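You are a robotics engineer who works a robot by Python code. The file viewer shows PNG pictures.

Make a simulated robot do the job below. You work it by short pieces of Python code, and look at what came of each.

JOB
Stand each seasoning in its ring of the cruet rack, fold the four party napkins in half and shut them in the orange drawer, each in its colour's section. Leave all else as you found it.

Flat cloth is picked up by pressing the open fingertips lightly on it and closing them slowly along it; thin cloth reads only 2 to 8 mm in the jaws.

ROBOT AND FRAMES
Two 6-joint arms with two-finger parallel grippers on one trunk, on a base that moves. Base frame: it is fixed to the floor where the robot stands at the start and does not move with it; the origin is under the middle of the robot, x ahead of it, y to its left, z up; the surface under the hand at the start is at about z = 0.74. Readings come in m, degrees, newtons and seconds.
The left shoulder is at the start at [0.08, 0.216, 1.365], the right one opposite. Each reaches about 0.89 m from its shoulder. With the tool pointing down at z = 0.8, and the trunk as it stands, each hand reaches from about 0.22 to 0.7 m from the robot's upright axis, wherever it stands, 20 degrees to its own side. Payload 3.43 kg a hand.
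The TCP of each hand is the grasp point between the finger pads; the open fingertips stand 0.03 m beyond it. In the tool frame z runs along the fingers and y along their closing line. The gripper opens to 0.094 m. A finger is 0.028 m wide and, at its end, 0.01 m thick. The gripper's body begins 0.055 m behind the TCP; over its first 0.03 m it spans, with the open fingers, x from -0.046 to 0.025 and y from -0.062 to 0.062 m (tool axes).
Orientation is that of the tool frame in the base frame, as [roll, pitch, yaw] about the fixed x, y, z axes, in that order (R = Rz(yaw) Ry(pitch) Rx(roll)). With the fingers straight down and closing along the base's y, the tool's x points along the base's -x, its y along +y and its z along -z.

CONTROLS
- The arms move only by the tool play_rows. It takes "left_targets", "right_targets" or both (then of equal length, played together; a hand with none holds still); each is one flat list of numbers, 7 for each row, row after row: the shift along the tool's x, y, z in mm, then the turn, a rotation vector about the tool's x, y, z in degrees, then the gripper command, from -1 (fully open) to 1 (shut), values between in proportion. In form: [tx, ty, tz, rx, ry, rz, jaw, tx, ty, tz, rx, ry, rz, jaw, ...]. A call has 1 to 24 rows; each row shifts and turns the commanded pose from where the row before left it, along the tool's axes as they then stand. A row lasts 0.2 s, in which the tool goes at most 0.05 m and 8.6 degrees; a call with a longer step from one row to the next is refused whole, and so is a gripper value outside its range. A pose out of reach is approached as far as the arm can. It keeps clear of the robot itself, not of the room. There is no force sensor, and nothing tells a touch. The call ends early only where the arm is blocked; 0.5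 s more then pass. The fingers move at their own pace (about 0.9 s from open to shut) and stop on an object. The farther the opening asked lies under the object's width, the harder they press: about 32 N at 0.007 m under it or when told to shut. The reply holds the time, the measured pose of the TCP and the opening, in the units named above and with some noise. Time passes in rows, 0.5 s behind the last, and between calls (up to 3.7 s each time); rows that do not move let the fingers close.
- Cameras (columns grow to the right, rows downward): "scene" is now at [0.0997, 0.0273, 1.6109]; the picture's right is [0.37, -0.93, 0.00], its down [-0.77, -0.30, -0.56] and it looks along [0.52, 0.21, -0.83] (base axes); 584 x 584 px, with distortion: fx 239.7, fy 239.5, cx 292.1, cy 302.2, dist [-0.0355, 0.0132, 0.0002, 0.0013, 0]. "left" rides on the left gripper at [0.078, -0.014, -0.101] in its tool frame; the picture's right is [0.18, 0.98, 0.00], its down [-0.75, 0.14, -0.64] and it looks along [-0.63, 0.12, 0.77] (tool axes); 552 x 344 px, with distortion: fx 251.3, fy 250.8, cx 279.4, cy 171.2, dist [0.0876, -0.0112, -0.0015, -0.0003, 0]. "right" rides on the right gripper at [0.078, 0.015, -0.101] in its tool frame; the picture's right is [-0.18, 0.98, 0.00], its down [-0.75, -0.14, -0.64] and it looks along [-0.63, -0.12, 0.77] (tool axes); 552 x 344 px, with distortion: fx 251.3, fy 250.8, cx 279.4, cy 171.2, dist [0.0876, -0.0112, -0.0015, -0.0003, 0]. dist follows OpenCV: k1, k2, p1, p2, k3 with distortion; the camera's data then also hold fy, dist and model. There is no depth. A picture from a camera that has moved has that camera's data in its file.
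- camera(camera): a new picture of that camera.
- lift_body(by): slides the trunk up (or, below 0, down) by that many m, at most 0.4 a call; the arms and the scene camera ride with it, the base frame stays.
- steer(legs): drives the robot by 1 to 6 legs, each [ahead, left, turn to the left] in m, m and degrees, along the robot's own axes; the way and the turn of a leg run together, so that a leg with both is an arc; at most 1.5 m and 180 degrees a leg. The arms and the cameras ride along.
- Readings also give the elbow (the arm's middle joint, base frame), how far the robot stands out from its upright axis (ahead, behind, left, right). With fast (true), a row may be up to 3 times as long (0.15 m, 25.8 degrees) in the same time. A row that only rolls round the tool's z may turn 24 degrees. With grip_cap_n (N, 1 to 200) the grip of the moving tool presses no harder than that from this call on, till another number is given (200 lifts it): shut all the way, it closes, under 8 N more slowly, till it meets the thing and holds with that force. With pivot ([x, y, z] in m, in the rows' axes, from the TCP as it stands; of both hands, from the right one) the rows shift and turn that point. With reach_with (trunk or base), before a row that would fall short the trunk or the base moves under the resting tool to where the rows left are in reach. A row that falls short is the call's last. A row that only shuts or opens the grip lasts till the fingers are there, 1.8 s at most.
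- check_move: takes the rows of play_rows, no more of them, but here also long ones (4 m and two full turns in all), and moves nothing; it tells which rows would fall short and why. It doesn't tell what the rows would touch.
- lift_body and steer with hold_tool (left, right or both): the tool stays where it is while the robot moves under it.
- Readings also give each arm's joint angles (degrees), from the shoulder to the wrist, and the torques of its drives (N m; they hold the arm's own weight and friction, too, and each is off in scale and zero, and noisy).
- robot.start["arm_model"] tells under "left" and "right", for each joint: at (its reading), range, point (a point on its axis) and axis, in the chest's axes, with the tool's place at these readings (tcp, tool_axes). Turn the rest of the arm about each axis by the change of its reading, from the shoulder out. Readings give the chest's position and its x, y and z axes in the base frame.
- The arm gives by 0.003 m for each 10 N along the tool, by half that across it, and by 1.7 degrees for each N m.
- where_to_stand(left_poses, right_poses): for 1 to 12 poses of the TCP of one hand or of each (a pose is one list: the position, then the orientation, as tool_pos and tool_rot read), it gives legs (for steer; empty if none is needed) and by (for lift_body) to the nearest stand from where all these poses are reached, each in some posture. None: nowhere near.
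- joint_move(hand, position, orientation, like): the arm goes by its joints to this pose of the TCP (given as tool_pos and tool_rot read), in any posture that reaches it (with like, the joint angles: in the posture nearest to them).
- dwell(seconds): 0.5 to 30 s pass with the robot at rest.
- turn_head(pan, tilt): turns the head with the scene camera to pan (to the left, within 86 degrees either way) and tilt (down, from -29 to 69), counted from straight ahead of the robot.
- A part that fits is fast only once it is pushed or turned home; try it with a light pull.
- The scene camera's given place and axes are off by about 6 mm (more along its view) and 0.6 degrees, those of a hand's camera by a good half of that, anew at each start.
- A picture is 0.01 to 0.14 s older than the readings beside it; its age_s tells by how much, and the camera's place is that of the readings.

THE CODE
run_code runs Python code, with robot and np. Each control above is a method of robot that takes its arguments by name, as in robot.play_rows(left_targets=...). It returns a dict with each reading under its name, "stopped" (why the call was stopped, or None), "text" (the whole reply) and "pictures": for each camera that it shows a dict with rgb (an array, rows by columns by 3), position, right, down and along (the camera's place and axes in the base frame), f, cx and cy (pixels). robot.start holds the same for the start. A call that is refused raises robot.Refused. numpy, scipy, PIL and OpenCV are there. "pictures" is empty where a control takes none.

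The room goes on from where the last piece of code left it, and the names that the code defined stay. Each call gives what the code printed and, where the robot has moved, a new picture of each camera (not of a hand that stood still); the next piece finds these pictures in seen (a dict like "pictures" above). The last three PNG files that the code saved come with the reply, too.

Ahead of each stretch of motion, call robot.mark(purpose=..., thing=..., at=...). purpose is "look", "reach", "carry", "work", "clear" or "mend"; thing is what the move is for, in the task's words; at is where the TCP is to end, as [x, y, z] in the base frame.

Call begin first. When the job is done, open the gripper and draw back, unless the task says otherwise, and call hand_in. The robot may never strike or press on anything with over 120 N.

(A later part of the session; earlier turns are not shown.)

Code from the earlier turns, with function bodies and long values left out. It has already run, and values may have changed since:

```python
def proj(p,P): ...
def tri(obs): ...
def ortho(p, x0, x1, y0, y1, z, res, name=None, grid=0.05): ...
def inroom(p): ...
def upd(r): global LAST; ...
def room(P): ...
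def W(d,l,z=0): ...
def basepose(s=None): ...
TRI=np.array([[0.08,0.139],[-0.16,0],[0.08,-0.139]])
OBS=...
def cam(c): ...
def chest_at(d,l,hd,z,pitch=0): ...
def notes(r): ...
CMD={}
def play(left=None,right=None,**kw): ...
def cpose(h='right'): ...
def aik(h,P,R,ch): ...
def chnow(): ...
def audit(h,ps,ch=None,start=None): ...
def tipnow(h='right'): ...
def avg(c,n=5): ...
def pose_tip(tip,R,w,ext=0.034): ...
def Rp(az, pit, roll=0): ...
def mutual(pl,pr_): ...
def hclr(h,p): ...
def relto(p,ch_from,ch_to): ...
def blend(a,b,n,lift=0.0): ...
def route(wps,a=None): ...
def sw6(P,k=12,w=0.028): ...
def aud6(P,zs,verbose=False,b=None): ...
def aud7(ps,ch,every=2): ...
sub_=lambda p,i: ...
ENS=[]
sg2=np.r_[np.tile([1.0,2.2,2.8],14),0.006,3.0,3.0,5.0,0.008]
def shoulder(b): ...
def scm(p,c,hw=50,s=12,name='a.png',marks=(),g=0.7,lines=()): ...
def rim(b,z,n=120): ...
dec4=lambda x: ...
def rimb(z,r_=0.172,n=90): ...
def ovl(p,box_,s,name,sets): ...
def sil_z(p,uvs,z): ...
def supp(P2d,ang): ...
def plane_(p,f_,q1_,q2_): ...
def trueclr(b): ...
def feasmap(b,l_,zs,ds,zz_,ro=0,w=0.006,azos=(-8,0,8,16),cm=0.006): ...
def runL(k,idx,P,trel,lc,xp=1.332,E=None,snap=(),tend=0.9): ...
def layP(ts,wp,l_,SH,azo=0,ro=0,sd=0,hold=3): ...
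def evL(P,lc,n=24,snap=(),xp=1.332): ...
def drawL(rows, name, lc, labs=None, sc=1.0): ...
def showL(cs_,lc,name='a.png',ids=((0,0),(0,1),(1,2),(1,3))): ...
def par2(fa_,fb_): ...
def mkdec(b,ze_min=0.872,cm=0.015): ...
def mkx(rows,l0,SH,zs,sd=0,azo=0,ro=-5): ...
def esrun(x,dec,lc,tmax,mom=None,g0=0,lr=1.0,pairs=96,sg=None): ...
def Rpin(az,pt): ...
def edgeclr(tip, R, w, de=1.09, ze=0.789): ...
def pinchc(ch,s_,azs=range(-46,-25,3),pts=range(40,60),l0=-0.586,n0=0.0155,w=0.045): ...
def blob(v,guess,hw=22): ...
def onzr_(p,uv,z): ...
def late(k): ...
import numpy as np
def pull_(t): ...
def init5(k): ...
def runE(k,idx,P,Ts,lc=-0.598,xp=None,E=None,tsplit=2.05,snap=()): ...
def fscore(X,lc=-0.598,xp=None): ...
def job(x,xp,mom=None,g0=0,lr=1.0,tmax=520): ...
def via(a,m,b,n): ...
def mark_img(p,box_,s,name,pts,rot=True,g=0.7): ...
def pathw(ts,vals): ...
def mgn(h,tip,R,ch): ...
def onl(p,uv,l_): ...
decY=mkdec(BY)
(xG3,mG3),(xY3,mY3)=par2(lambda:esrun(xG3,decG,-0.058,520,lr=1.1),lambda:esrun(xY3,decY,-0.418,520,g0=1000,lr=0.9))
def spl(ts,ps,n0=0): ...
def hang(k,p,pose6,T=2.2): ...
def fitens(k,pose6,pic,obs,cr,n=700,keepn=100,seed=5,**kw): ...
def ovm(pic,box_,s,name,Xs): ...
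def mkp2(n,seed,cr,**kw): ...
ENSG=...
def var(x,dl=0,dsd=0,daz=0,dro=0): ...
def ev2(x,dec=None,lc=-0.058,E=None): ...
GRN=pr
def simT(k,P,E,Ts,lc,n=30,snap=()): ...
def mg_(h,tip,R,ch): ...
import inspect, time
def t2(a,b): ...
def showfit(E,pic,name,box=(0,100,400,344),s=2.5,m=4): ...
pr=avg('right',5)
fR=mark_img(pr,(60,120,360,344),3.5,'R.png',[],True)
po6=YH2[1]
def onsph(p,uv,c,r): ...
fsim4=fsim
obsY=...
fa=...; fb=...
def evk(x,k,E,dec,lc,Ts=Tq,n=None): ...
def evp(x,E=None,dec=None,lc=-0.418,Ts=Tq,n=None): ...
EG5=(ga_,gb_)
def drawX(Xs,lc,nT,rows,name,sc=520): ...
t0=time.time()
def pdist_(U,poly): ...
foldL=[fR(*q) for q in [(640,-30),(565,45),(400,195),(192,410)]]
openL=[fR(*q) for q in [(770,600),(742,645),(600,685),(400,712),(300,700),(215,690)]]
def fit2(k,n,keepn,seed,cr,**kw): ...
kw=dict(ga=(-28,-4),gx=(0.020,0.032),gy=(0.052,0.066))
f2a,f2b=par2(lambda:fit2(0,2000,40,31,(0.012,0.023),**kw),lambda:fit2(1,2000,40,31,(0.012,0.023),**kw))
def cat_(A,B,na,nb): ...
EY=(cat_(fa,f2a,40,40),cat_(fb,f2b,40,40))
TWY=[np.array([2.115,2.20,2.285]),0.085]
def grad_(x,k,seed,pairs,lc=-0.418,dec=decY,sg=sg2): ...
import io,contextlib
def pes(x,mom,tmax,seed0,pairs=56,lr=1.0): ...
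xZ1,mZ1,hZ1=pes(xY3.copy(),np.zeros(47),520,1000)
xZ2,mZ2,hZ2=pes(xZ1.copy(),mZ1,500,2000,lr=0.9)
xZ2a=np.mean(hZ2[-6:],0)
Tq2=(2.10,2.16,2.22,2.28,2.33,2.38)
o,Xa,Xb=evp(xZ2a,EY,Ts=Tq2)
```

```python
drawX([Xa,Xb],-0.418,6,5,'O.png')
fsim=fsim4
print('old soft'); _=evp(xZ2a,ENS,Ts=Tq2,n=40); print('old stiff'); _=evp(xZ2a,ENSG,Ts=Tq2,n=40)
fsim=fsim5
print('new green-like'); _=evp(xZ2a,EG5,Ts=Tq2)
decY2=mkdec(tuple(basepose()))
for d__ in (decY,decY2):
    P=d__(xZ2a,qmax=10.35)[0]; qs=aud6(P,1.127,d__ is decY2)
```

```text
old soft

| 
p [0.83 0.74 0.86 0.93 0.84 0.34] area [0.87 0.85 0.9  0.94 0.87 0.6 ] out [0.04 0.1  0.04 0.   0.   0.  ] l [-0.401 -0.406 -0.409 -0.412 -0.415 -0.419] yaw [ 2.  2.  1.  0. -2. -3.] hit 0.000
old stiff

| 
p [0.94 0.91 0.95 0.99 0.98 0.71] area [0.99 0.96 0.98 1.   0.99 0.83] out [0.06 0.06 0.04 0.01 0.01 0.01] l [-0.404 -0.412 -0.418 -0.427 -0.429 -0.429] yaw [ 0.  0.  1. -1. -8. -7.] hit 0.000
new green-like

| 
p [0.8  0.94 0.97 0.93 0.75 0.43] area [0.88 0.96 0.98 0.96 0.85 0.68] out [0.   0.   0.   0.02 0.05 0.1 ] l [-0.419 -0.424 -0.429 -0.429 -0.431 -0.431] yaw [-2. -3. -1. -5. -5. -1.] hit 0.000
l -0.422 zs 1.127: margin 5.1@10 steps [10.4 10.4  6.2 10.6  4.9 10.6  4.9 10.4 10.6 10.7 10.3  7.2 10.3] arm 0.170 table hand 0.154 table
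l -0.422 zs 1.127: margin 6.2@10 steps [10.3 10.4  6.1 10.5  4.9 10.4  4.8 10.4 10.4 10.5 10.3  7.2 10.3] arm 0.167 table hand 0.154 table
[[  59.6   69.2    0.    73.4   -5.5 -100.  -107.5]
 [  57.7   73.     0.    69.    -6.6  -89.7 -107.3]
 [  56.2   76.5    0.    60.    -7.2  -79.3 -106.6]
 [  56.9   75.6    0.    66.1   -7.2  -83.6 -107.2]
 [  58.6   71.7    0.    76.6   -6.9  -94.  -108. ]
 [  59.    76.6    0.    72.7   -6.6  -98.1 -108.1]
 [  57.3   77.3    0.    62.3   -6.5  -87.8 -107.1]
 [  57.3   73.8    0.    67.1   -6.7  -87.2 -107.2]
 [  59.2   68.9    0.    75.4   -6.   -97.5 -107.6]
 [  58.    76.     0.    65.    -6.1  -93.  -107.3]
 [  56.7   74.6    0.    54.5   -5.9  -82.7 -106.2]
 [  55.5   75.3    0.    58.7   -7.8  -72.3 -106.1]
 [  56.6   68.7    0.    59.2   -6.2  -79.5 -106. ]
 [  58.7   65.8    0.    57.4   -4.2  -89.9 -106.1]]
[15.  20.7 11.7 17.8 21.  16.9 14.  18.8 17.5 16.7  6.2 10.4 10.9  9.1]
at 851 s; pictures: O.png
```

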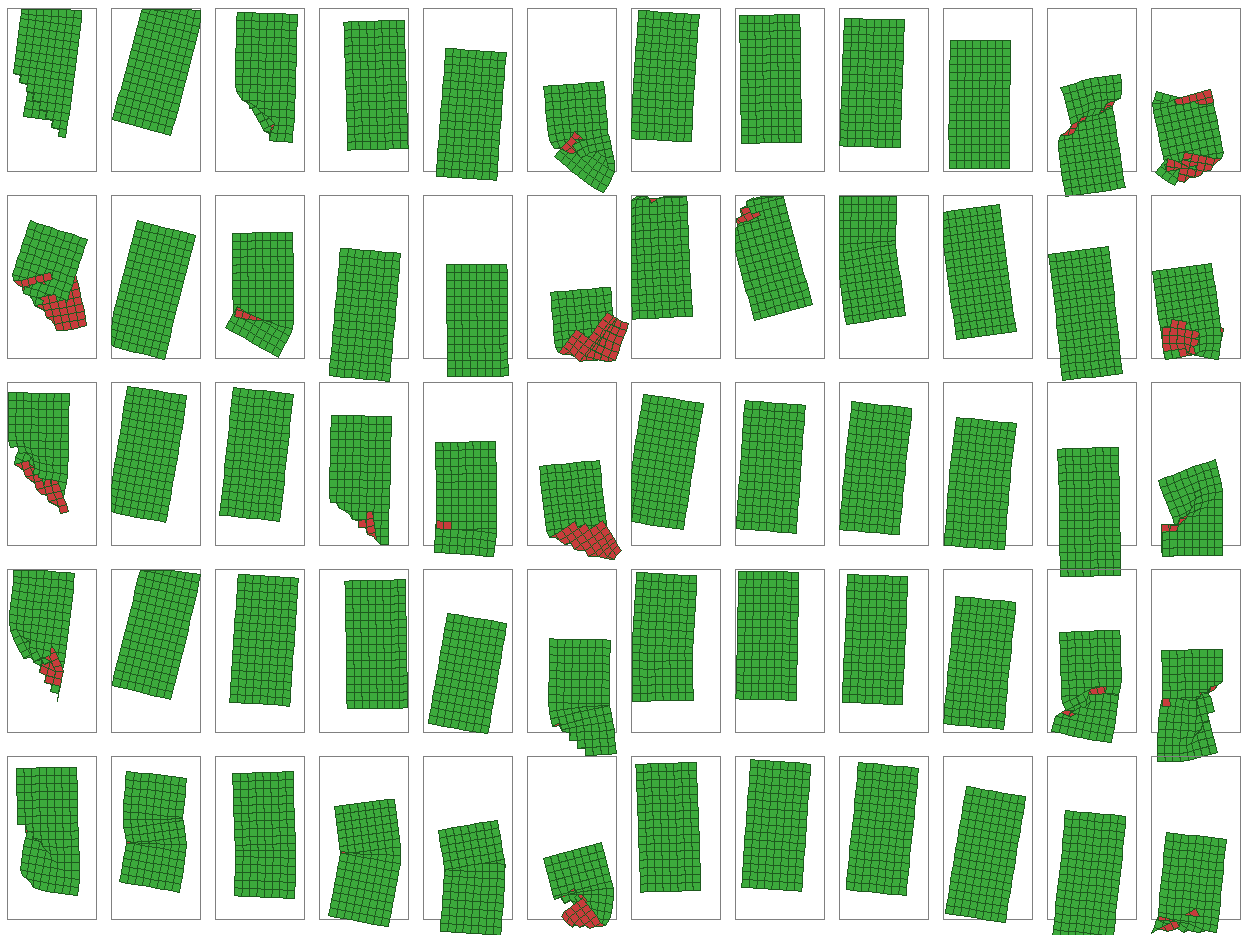

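```python
P=decY2(xZ2a,qmax=10.35)[0]; sw=sw6(np.vstack([P,P[-1:]]))
robot.mark(purpose='carry',thing='yellow napkin',at=[float(v) for v in sw[0][0]])
r=robot.lift_body(by=1.127-1.1888,hold_tool='right'); CMD.clear(); upd(r); print(r['stopped'],notes(r),r['chest position'])
c0=cpose('right'); ps=blend((c0[0],c0[1],1.0),sw[0],6,0.0); audit('right',ps)
r=play(right=ps); print(r['bad'],tipnow('right'),P[0],r['chest position'])
r=upd(robot.dwell(seconds=1.5))
a_=cam('right'); pr=avg('right',3); fR=mark_img(pr,(60,120,360,344),3.5,'R.png',[],True)
print(r['right_gripper_width'],r['right_joint angles'],r['chest position'])
qs=aud6(P,None)
```

```text
None [] [0.1781, 0.0802, 1.1272]
right 6 rows; step 0.008 m 1.5 deg; margin (13.9, 'q6', 0) end q [  60.   69.    0.   74.   -5. -100. -108.]
False [ 1.0596 -0.4376  1.0908] [  1.05899928  -0.43623518   1.0909502  -29.80628668  47.1322391  -22.42406123] [0.1782, 0.0804, 1.1271]
0.0063 [60.1, 69.1, 0.0, 73.5, -5.2, -99.9, -107.5] [0.1781, 0.0803, 1.1271]
l -0.422 zs None: margin 7.4@10 steps [10.3 10.3  6.  10.3  4.9 10.3  4.7 10.3 10.3 10.2 10.4  7.2 10.3] arm 0.165 table hand 0.154 table
at 855 s; pictures: scene, right, left, R.png
```

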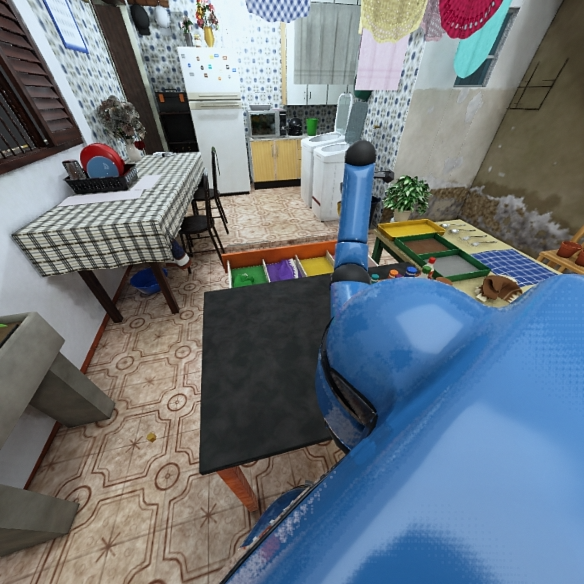

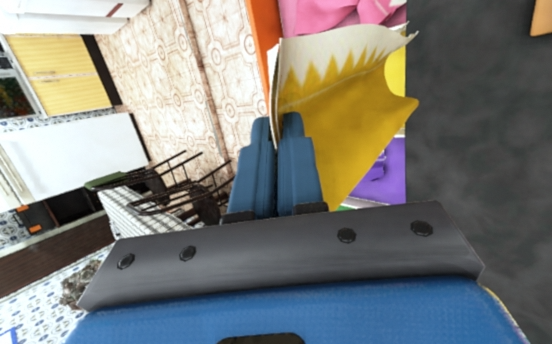

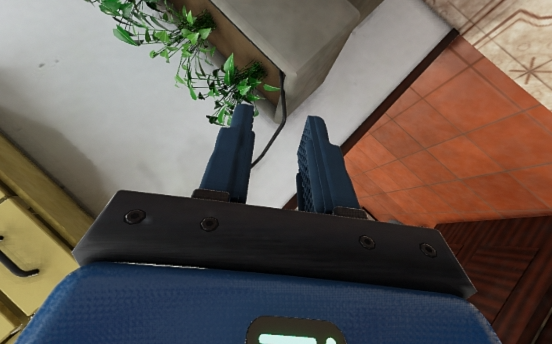

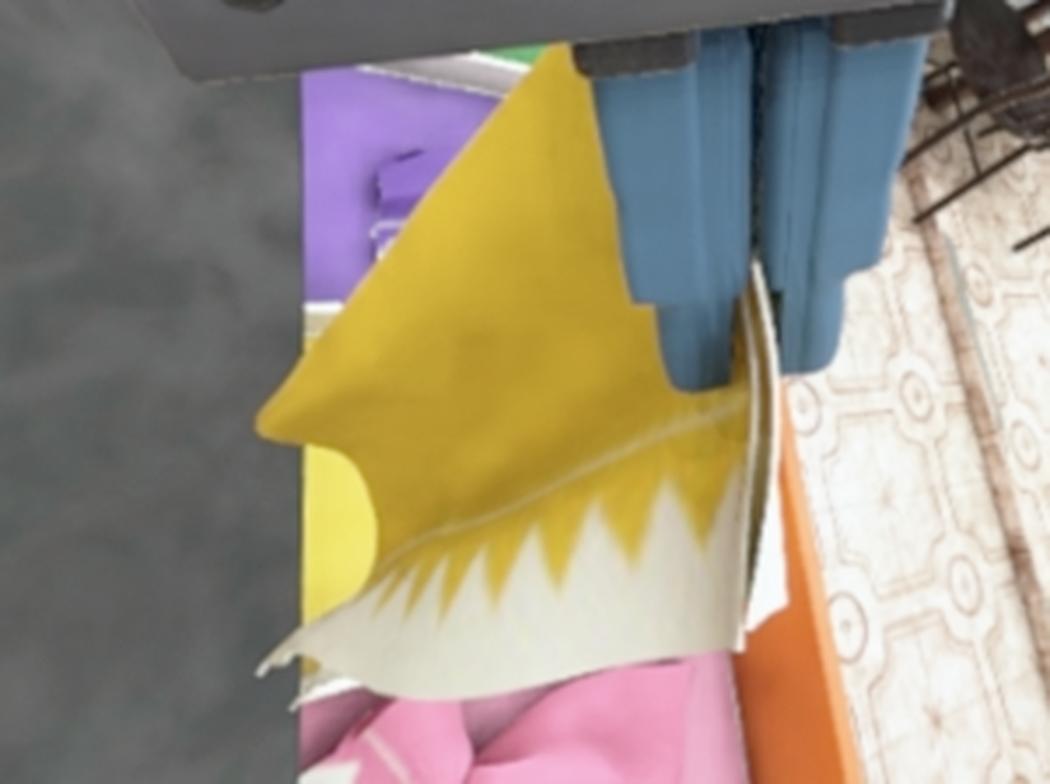

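```python
robot.mark(purpose='carry',thing='yellow napkin',at=[float(v) for v in sw[-1][0]])
r=play(right=sw[1:],fast=True); print(r['bad'],tipnow('right'),r['right_gripper_width'],r['chest position'])
YEL=avg('right',5); sc_=avg('scene',5)
fR=mark_img(YEL,(0,0,552,344),2,'R.png',[],True)
ortho(inroom(YEL),1.05,1.43,-0.72,-0.12,0.675,0.0006,'O.png',0.05)
v=np.array(proj(sc_,W(1.27,-0.33,0.68))).ravel(); bx=(int(v[0]-75),int(v[1]-35),int(v[0]+75),int(v[1]+35))
fC=mark_img(sc_,bx,8,'C.png',[],False)
```

```text
False [ 1.0902 -0.43    0.9576] 0.0 [0.1778, 0.0804, 1.1271]
at 859 s; pictures: scene, right, R.png, O.png, C.png
```

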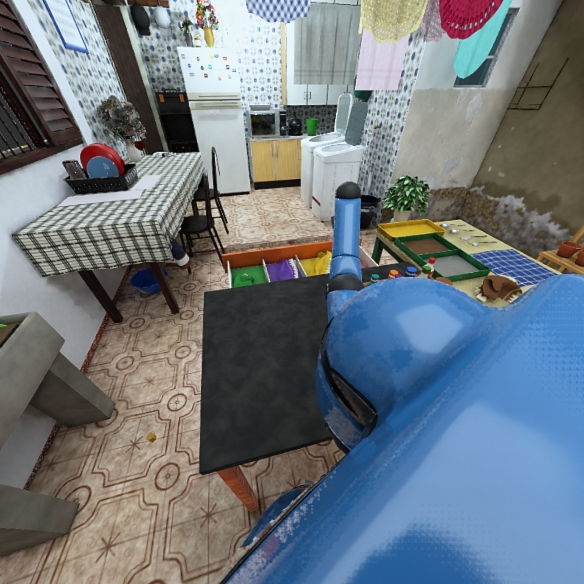

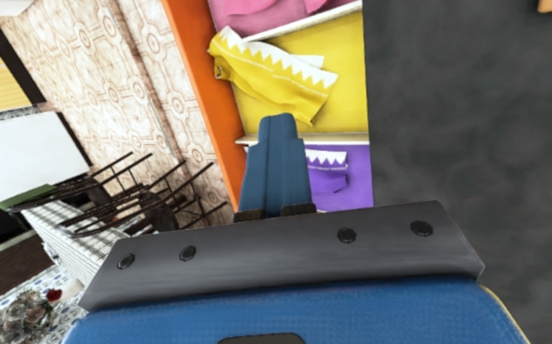

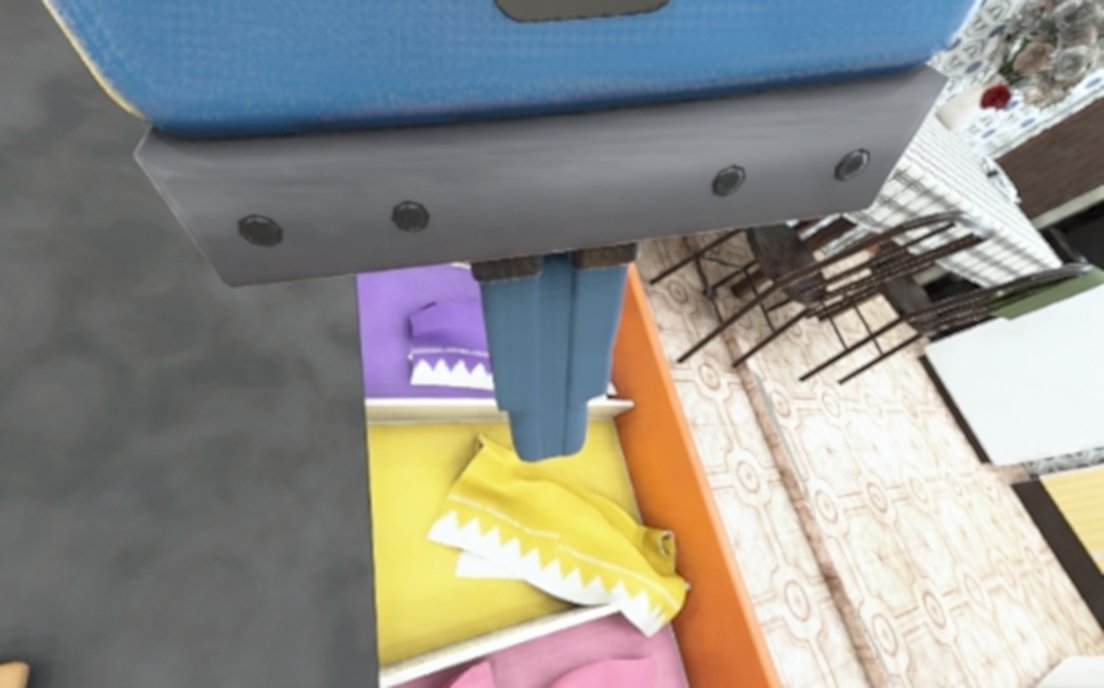

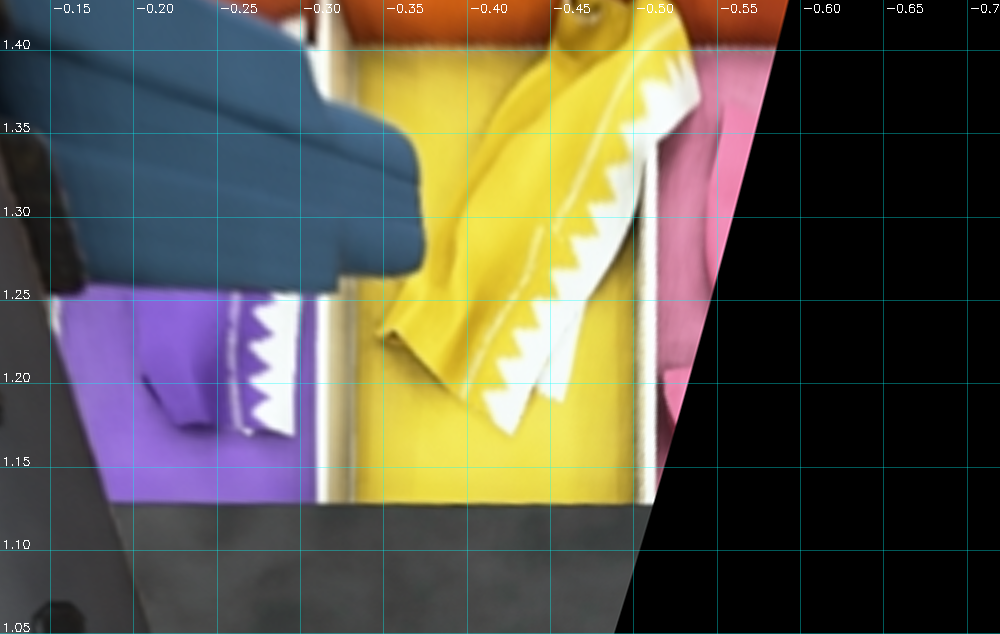

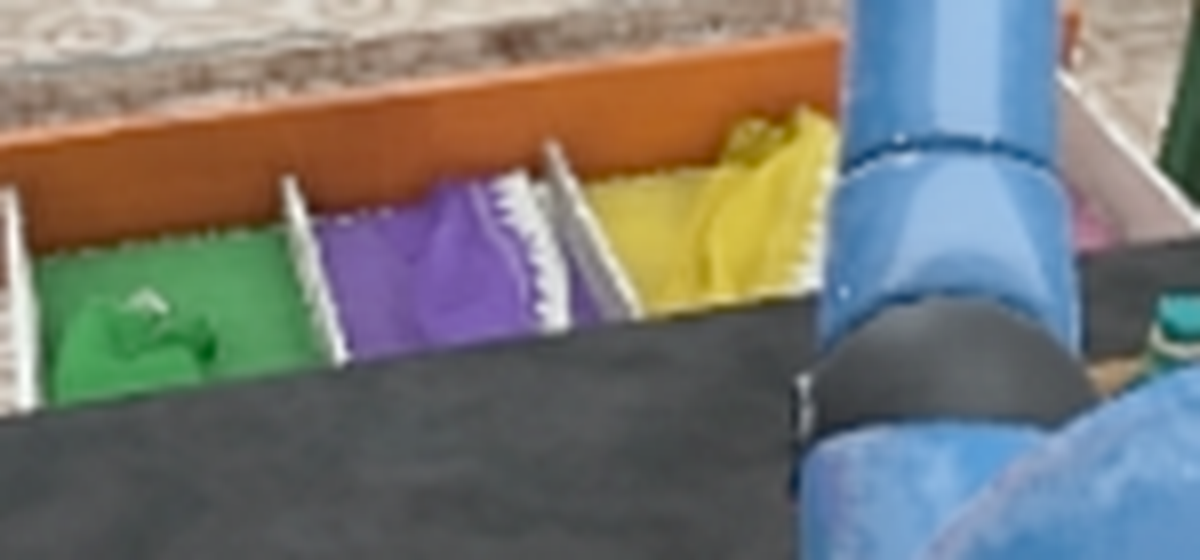

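```python
A0=(0.495,0.448,21.5); zs=1.17
chB=chest_at(*basepose(),zs); chA=chest_at(*A0,zs)
TR=relto(pose_tip((1.17,0.033,0.89),Rp(0,58,90),0.024,0.03),chA,chB); TL=relto(pose_tip((0.96,0.60,0.88),Rp(10,46,90),0.03,0.03),chA,chB)
print(room(TR[0]+0.03*TR[1][:,2]),room(TL[0]+0.03*TL[1][:,2]))
def campic(h,p):
    q=dict(YEL); R=p[1]; sg=1 if h=='right' else -1
    q['position']=p[0]+R@np.array([0.078,0.015*sg,-0.101]); q['right']=R@np.array([-0.18*sg,0.98,0]); q['down']=R@np.array([-0.75,-0.14*sg,-0.64]); q['along']=R@np.array([-0.63,-0.12*sg,0.77]); return q
for tip,a in [((1.07,-0.41,1.02),(-28,58,40)),((1.06,-0.40,1.02),(-28,58,65)),((1.06,-0.40,1.0),(-25,60,80)),((1.08,-0.42,1.03),(-35,55,50))]:
    p=pose_tip(tip,Rp(*a),0.024,0.03); q=campic('right',p)
    print(tip,a,mgn('right',tip,Rp(*a),chB),np.round(room(q['position']),2),np.round(np.array(proj(q,np.array([W(d,l,0.675) for d,l in [(1.15,-0.52),(1.15,-0.68),(1.4,-0.52),(1.4,-0.68),(1.3,-0.42)]]))).reshape(-1,2)).tolist())
```

```text
[ 0.9562 -0.2313  0.89  ] [0.5955 0.254  0.88  ]
(1.07, -0.41, 1.02) (-28, 58, 40)  16.9 q6 [ 0.94 -0.4   1.1 ] [[282.0, -70.0], [171.0, -115.0], [269.0, 70.0], [204.0, 46.0], [320.0, 49.0]]
(1.06, -0.4, 1.02) (-28, 58, 65)  14.3 q6 [ 0.93 -0.35  1.09] [[248.0, -52.0], [156.0, -31.0], [288.0, 73.0], [228.0, 78.0], [327.0, 31.0]]
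(1.06, -0.4, 1.0) (-25, 60, 80)  15.0 q6 [ 0.94 -0.34  1.07] [[231.0, -19.0], [155.0, 22.0], [294.0, 85.0], [238.0, 102.0], [324.0, 35.0]]
(1.08, -0.42, 1.03) (-35, 55, 50)  15.2 q4 [ 0.95 -0.38  1.1 ] [[292.0, -90.0], [187.0, -86.0], [305.0, 61.0], [242.0, 55.0], [356.0, 22.0]]
at 859 s; pictures: none, as the robot has not moved
```

```python
robot.mark(purpose='clear',thing='yellow napkin',at=[float(v) for v in TR[0]])
r=robot.lift_body(by=0.043); CMD.clear(); upd(r); print(r['chest position'])
cr=cpose('right'); cl=cpose('left')
Rs=spl([0,8,18],[(cr[0],cr[1],TR[2]),pose_tip((1.04,-0.36,0.985),Rp(-12,57,25),0.024,0.03),TR])
Ls=spl([0,18],[(cl[0],cl[1],TL[2]),TL])
audit('right',Rs); audit('left',Ls); print(min(hclr('right',p) for p in Rs),min(hclr('left',p) for p in Ls),min(mutual(a,b) for a,b in zip(Ls,Rs))); aud7(Rs,chnow())
ch=chnow(); mg=min(min(aik('right',p[0],p[1],ch)[1].min() for p in Rs),min(aik('left',p[0],p[1],ch)[1].min() for p in Ls)); print(mg)
if mg>1:
    r=play(left=Ls,right=Rs); print(r['bad'],tipnow('right'),tipnow('left'))
    sc_=avg('scene',5); v=np.array(proj(sc_,W(1.27,-0.33,0.68))).ravel(); bx=(int(v[0]-80),int(v[1]-35),int(v[0]+80),int(v[1]+35))
    fC=mark_img(sc_,bx,8,'C.png',[],False)
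```

```text
[0.1766, 0.0809, 1.17]
right 18 rows; step 0.022 m 4.4 deg; margin (4.9, 'q6', 14) end q [  53.   32.    0.  106.   17. -108.  -22.]
left 18 rows; step 0.019 m 3.9 deg; margin (7.8, 'q4', 7) end q [ -41.   11.    0.  132.  -20. -101.   18.]
(0.093, 'table') (0.106, 'table') 0.45862568954553606
margin 4.9 arm 0.036 table hand 0.093 table maxdq 5.0
4.877200908495865
False [ 0.9568 -0.2319  0.8917] [0.5965 0.2536 0.8807]
at 864 s; pictures: scene, right, left, C.png
```

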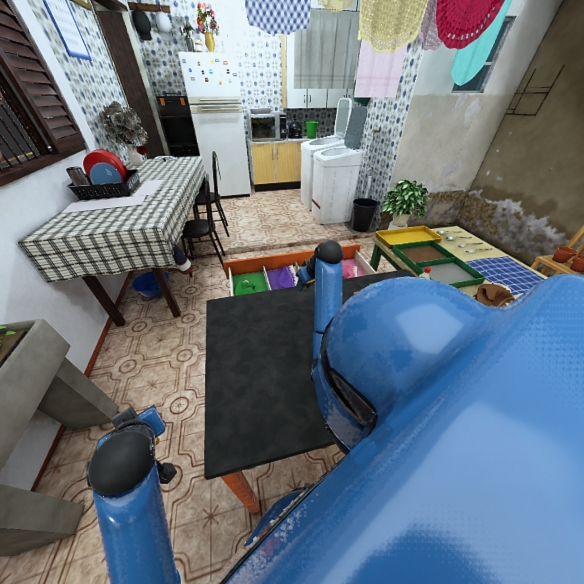

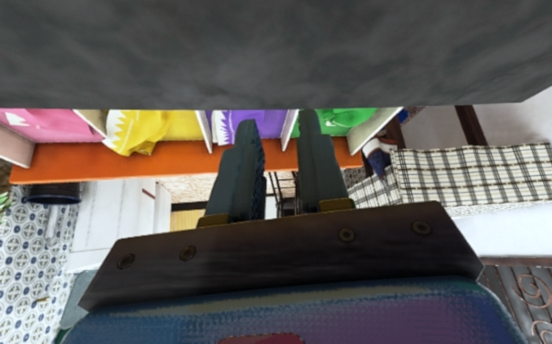

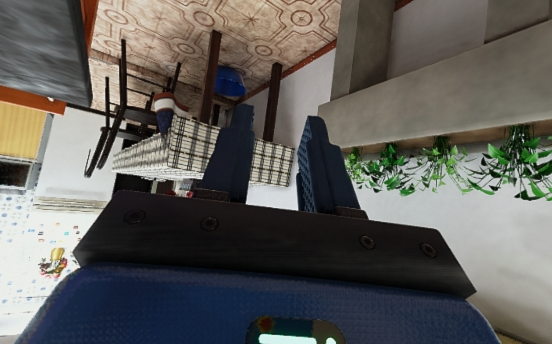

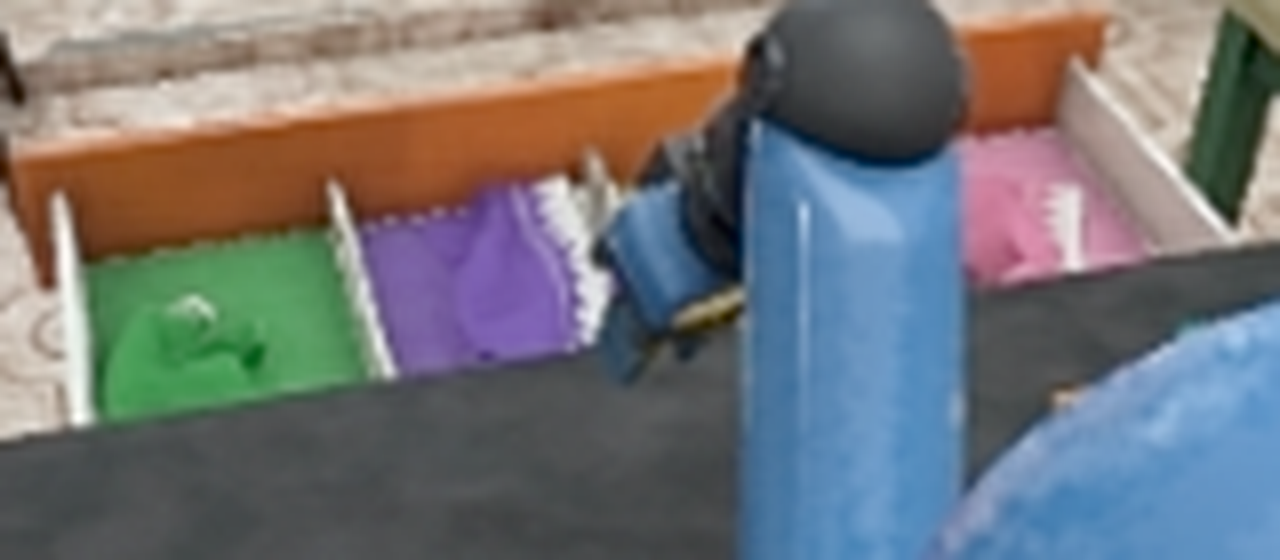

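```python
pr=avg('right',5)
fR=mark_img(pr,(330,150,552,260),5.5,'R.png',[],True)
fY=mark_img(YEL,(190,190,370,344),6,'Y.png',[],True)
print(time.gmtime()[3:5])
```

```text
(0, 0)
at 864 s; pictures: R.png, Y.png
```

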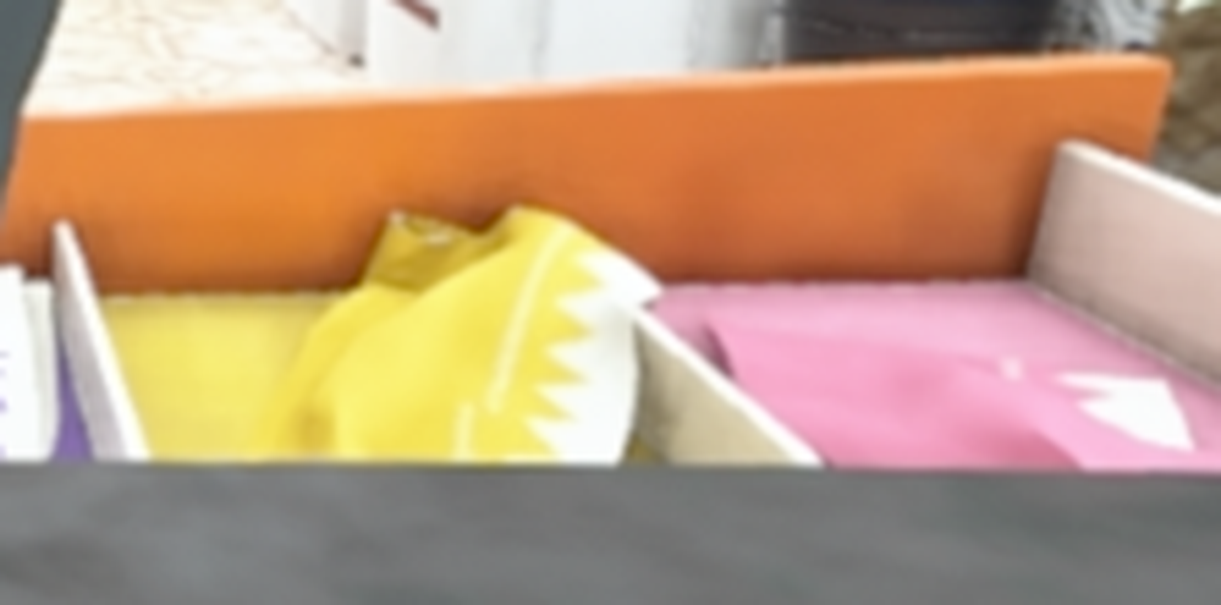

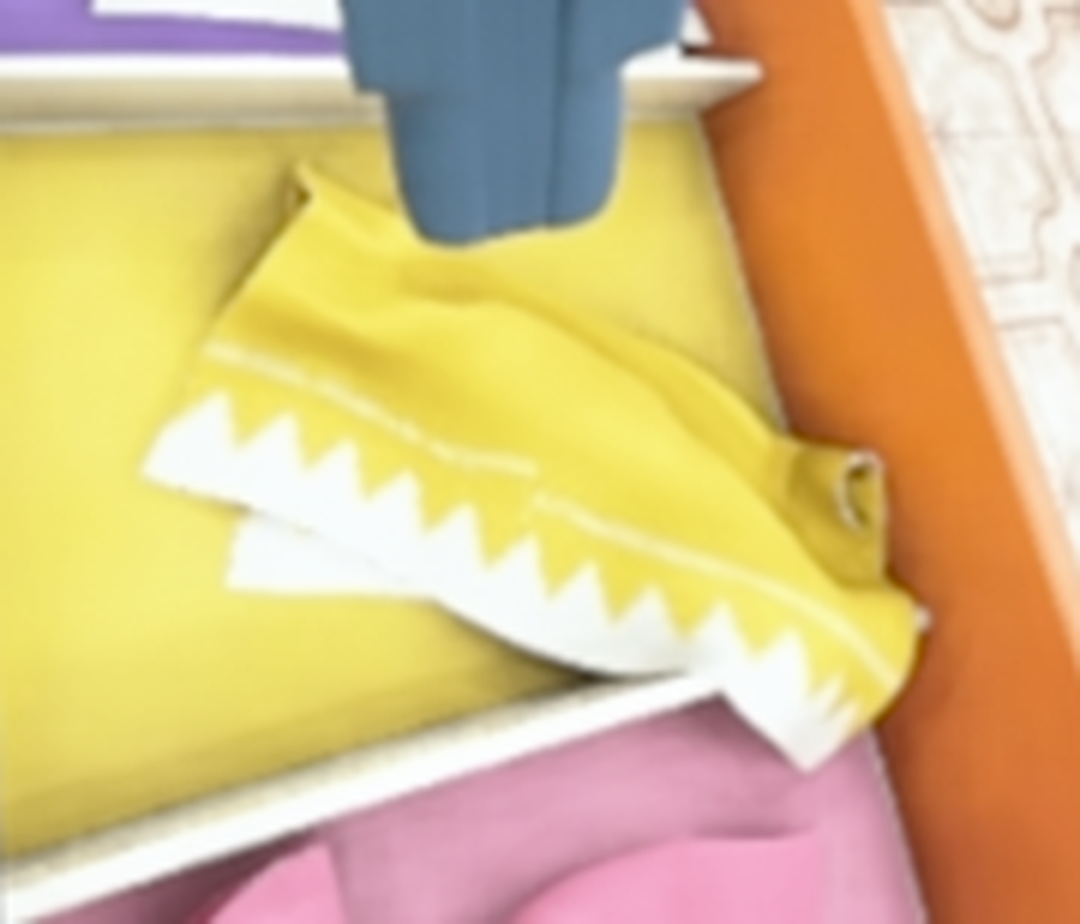

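```python
for nm,a,b in [('corner',(660,293),(808,768)),('top',(517,208),(925,615)),('fold end',(398,213),(872,455)),('edge on divider',(633,308),(722,688))]:
    X,e=tri([(pr,*fR(*a)),(YEL,*fY(*b))]); print(nm,np.round(room(X),3),e)
lg=route([(0.125,0.02,33),(0.11,0.215,22),(0.195,0.39,23),(0.35,0.485,22),A0]); print(np.round(lg,3))
```

```text
corner [ 1.358 -0.537  0.69 ] [array([-0., -0.]), array([-0. ,  0.1])]
top [ 1.409 -0.508  0.705] [array([0.1, 0.1]), array([ 0.1, -0.1])]
fold end [ 1.404 -0.461  0.706] [array([0.3, 0.2]), array([ 0.2, -0.4])]
edge on divider [ 1.322 -0.51   0.702] [array([0.1, 0. ]), array([ 0. , -0.1])]
{'stool1': 0.088, 'legN': 0.055, 'legN2': 0.065, 'tub1': 0.107, 'tub2': 0.154, 'red': 0.03, 'nut': 0.082, 'legN3': 0.049, 'red2': 0.04, 'red3': 0.077} nut centre 0.357
[[ -0.03    0.073  -4.8  ]
 [  0.077   0.18  -11.   ]
 [  0.146   0.129   1.   ]
 [  0.18    0.028  -1.   ]
 [  0.121  -0.088  -0.5  ]]
at 864 s; pictures: none, as the robot has not moved
```

```python
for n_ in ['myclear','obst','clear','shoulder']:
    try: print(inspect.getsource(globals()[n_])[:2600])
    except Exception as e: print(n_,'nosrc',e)
print({k:np.round(np.array(v),3).tolist() if np.array(v).size<=8 else np.array(v).shape for k,v in OBS.items()})
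```

```text
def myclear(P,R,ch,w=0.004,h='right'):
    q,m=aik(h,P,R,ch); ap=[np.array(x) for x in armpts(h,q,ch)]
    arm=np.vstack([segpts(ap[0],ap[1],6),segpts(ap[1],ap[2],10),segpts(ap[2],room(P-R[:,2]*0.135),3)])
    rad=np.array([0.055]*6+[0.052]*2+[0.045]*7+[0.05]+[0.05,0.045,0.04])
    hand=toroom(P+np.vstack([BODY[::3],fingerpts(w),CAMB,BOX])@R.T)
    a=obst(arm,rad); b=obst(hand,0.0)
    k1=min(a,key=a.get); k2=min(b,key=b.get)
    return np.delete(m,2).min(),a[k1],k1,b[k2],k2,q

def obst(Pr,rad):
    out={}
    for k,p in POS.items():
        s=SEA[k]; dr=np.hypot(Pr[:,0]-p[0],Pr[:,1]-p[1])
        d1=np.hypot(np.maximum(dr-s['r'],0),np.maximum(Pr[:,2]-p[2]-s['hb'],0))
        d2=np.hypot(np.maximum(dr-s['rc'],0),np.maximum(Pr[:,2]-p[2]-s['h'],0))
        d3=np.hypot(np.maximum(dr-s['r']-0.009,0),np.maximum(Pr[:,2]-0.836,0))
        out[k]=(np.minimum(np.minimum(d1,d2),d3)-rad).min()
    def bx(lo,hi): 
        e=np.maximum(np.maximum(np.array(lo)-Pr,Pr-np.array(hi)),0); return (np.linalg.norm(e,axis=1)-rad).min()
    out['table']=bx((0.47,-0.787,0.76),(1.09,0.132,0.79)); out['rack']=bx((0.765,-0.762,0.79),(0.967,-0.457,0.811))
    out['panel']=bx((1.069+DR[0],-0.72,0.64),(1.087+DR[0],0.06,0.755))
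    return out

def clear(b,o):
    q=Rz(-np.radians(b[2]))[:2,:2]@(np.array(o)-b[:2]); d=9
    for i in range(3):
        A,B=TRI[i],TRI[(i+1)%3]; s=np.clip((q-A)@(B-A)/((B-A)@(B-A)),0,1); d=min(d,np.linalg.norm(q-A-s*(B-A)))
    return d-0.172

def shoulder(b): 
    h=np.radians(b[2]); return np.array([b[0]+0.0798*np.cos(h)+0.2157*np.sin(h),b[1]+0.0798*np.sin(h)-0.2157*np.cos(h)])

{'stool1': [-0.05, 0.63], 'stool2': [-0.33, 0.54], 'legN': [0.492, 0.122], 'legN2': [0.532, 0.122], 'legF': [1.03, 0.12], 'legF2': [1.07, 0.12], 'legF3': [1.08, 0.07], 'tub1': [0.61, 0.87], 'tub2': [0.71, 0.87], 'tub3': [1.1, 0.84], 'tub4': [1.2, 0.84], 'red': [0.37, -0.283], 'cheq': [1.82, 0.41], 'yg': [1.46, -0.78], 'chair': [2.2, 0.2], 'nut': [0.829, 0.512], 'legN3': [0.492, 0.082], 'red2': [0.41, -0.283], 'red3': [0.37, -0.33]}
at 864 s; pictures: none, as the robot has not moved
```

```python
print(TRI)
D,L,H=np.meshgrid(np.arange(0.1,0.75,0.01),np.arange(-0.1,0.6,0.01),np.arange(-180,180,3.0),indexing='ij'); D,L,H=D.ravel(),L.ravel(),np.radians(H.ravel())
def clr_all(o):
    x=o[0]-D; y=o[1]-L; qx=np.cos(H)*x+np.sin(H)*y; qy=-np.sin(H)*x+np.cos(H)*y; d=np.full(len(D),9.); ins=np.ones(len(D),bool); sg=None; cr_=[]
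    for i in range(3):
        A,B=np.array(TRI[i]),np.array(TRI[(i+1)%3]); e=B-A; s=np.clip(((qx-A[0])*e[0]+(qy-A[1])*e[1])/(e@e),0,1); d=np.minimum(d,np.hypot(qx-A[0]-s*e[0],qy-A[1]-s*e[1])); cr_.append(e[0]*(qy-A[1])-e[1]*(qx-A[0]))
    cr_=np.array(cr_); ins=(cr_>0).all(0)|(cr_<0).all(0); return np.where(ins,-d,d)-0.172
ok=np.ones(len(D),bool)
for k,o in OBS.items(): ok&=clr_all(o)>=(0.075 if k=='nut' else 0.031)
tb=np.hypot(np.maximum(0.47-D,0),np.maximum(L-0.132,0)); ok&=tb>0.2
ok&=np.hypot(np.maximum(D-0.445,0),np.maximum(L+0.257,0))>0.2
for nm,sg in (('right',1),('left',-1)):
    sx=D+0.0798*np.cos(H)+sg*0.2157*np.sin(H); sy=L+0.0798*np.sin(H)-sg*0.2157*np.cos(H)
    for tg in [(1.15,-0.365),(1.18,-0.24)]:
      for reg,mk in (('left side',L>0.2),('front',L<=0.2)):
        ds=np.where(ok&mk,np.hypot(sx-tg[0],sy-tg[1]),9); i=ds.argmin(); print(nm,tg,reg,'dist %.3f'%ds[i],'base',np.round([D[i],L[i],np.degrees(H[i])],2),'shoulder',np.round([sx[i],sy[i]],3))
print(shoulder(A0),np.hypot(*(shoulder(A0)-(1.15,-0.365))))
```

```text
[[ 0.08   0.139]
 [-0.16   0.   ]
 [ 0.08  -0.139]]
right (1.15, -0.365) left side dist 0.776 base [ 0.51  0.41 24.  ] shoulder [0.671 0.245]
right (1.15, -0.365) front dist 0.774 base [ 0.2  -0.04 48.  ] shoulder [ 0.414 -0.125]
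right (1.18, -0.24) left side dist 0.704 base [ 0.51  0.41 27.  ] shoulder [0.679 0.254]
right (1.18, -0.24) front dist 0.775 base [ 0.2  -0.04 48.  ] shoulder [ 0.414 -0.125]
left (1.15, -0.365) left side dist 0.798 base [   0.51    0.43 -108.  ] shoulder [0.69  0.287]
left (1.15, -0.365) front dist 0.775 base [  0.21  -0.02 -81.  ] shoulder [ 0.436 -0.065]
left (1.18, -0.24) left side dist 0.717 base [   0.51    0.42 -102.  ] shoulder [0.704 0.297]
left (1.18, -0.24) front dist 0.765 base [  0.21  -0.02 -81.  ] shoulder [ 0.436 -0.065]
[0.64830164 0.27655573] 0.8144292484023049
at 864 s; pictures: none, as the robot has not moved
```

```python
robot.mark(purpose='reach',thing='green napkin',at=[float(v) for v in pose_tip((1.17,0.033,0.89),Rp(0,58,90),0.024,0.03)[0]])
r=robot.steer(legs=lg); CMD.clear(); upd(r); print(r['stopped'],notes(r)); print(basepose(),tipnow('right'),tipnow('left'),r['chest position'],r['chest axes'])
pr=avg('right',5); sc_=avg('scene',5); pl=avg('left',3)
fR=mark_img(pr,(0,0,552,344),2,'R.png',[],True)
v=np.array(proj(sc_,W(1.25,-0.3,0.68))).ravel(); bx=(int(v[0]-85),int(v[1]-55),int(v[0]+85),int(v[1]+55))
fC=mark_img(sc_,bx,7,'C.png',[],False)
```

```text
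None []
[ 0.4987  0.444  22.1   ] [1.1725 0.0312 0.8879] [0.963  0.5986 0.8799] [0.2295, 0.6361, 1.1673] [[0.6029, 0.7976, -0.0147], [-0.7972, 0.6031, 0.0255], [0.0292, -0.0037, 0.9996]]
at 871 s; pictures: scene, right, left, R.png, C.png
```

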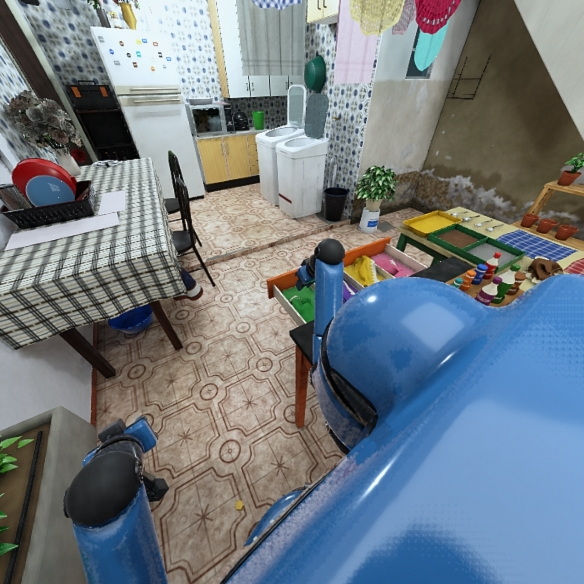

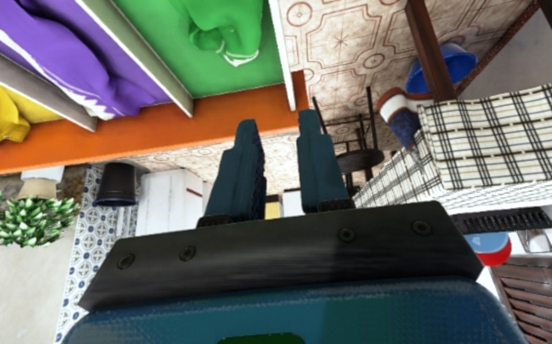

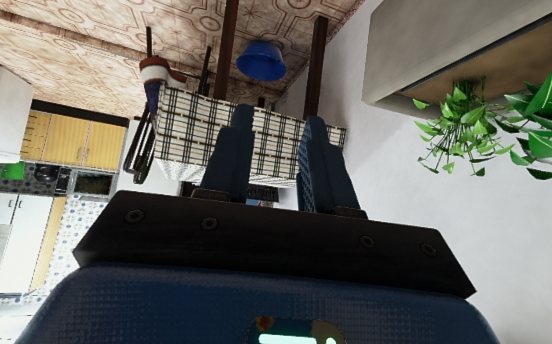

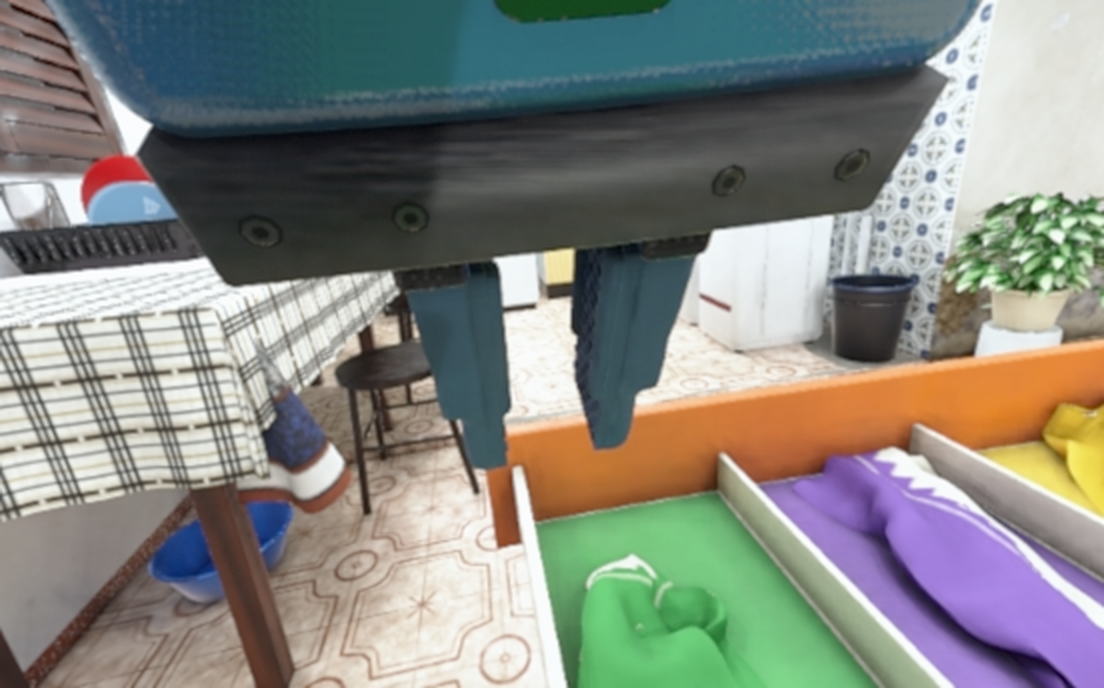

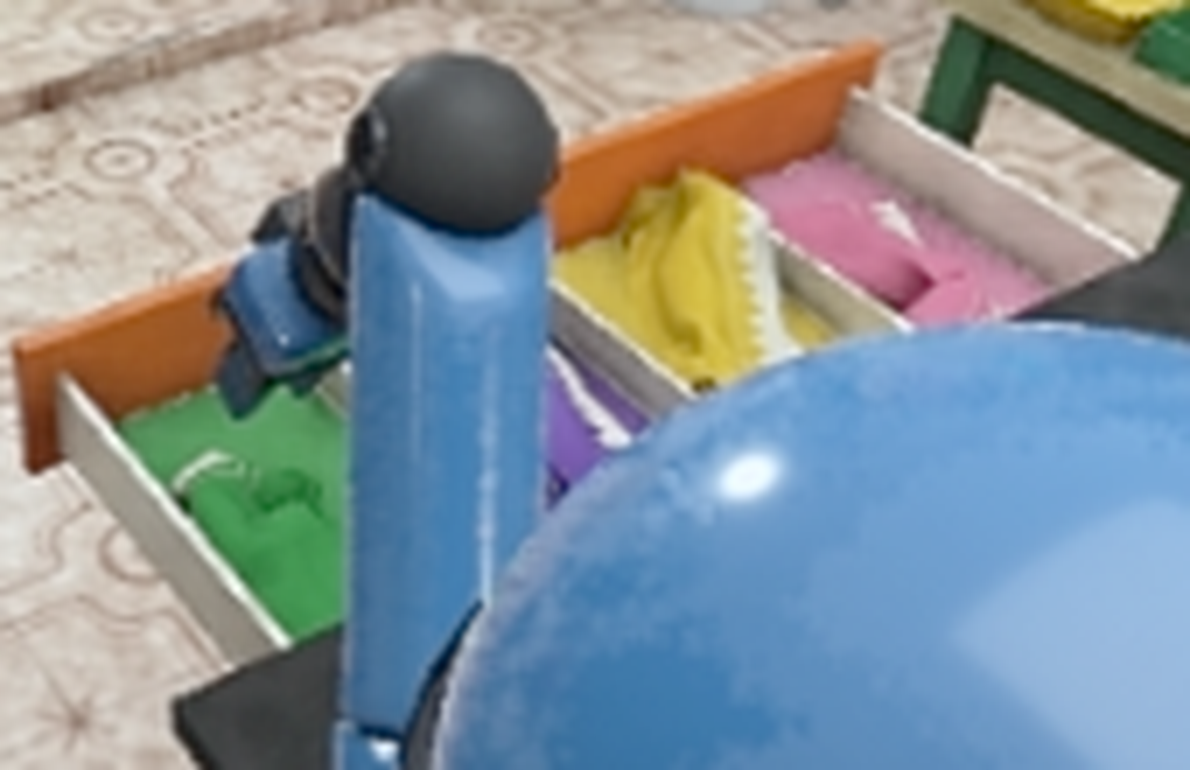

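```python
GA0=pr
fR=mark_img(pr,(270,255,400,344),9,'R.png',[],True,0.85)
fG=mark_img(GRN,(170,150,400,344),5,'G.png',[],True,0.85)
ortho(inroom(pr),1.2,1.43,-0.35,0.06,0.678,0.0004,'O.png',0.05)
ch=chnow(); print(room(np.array(r['chest position'])))
```

```text
[0.5251 0.4261 1.1673]
at 871 s; pictures: R.png, G.png, O.png
```

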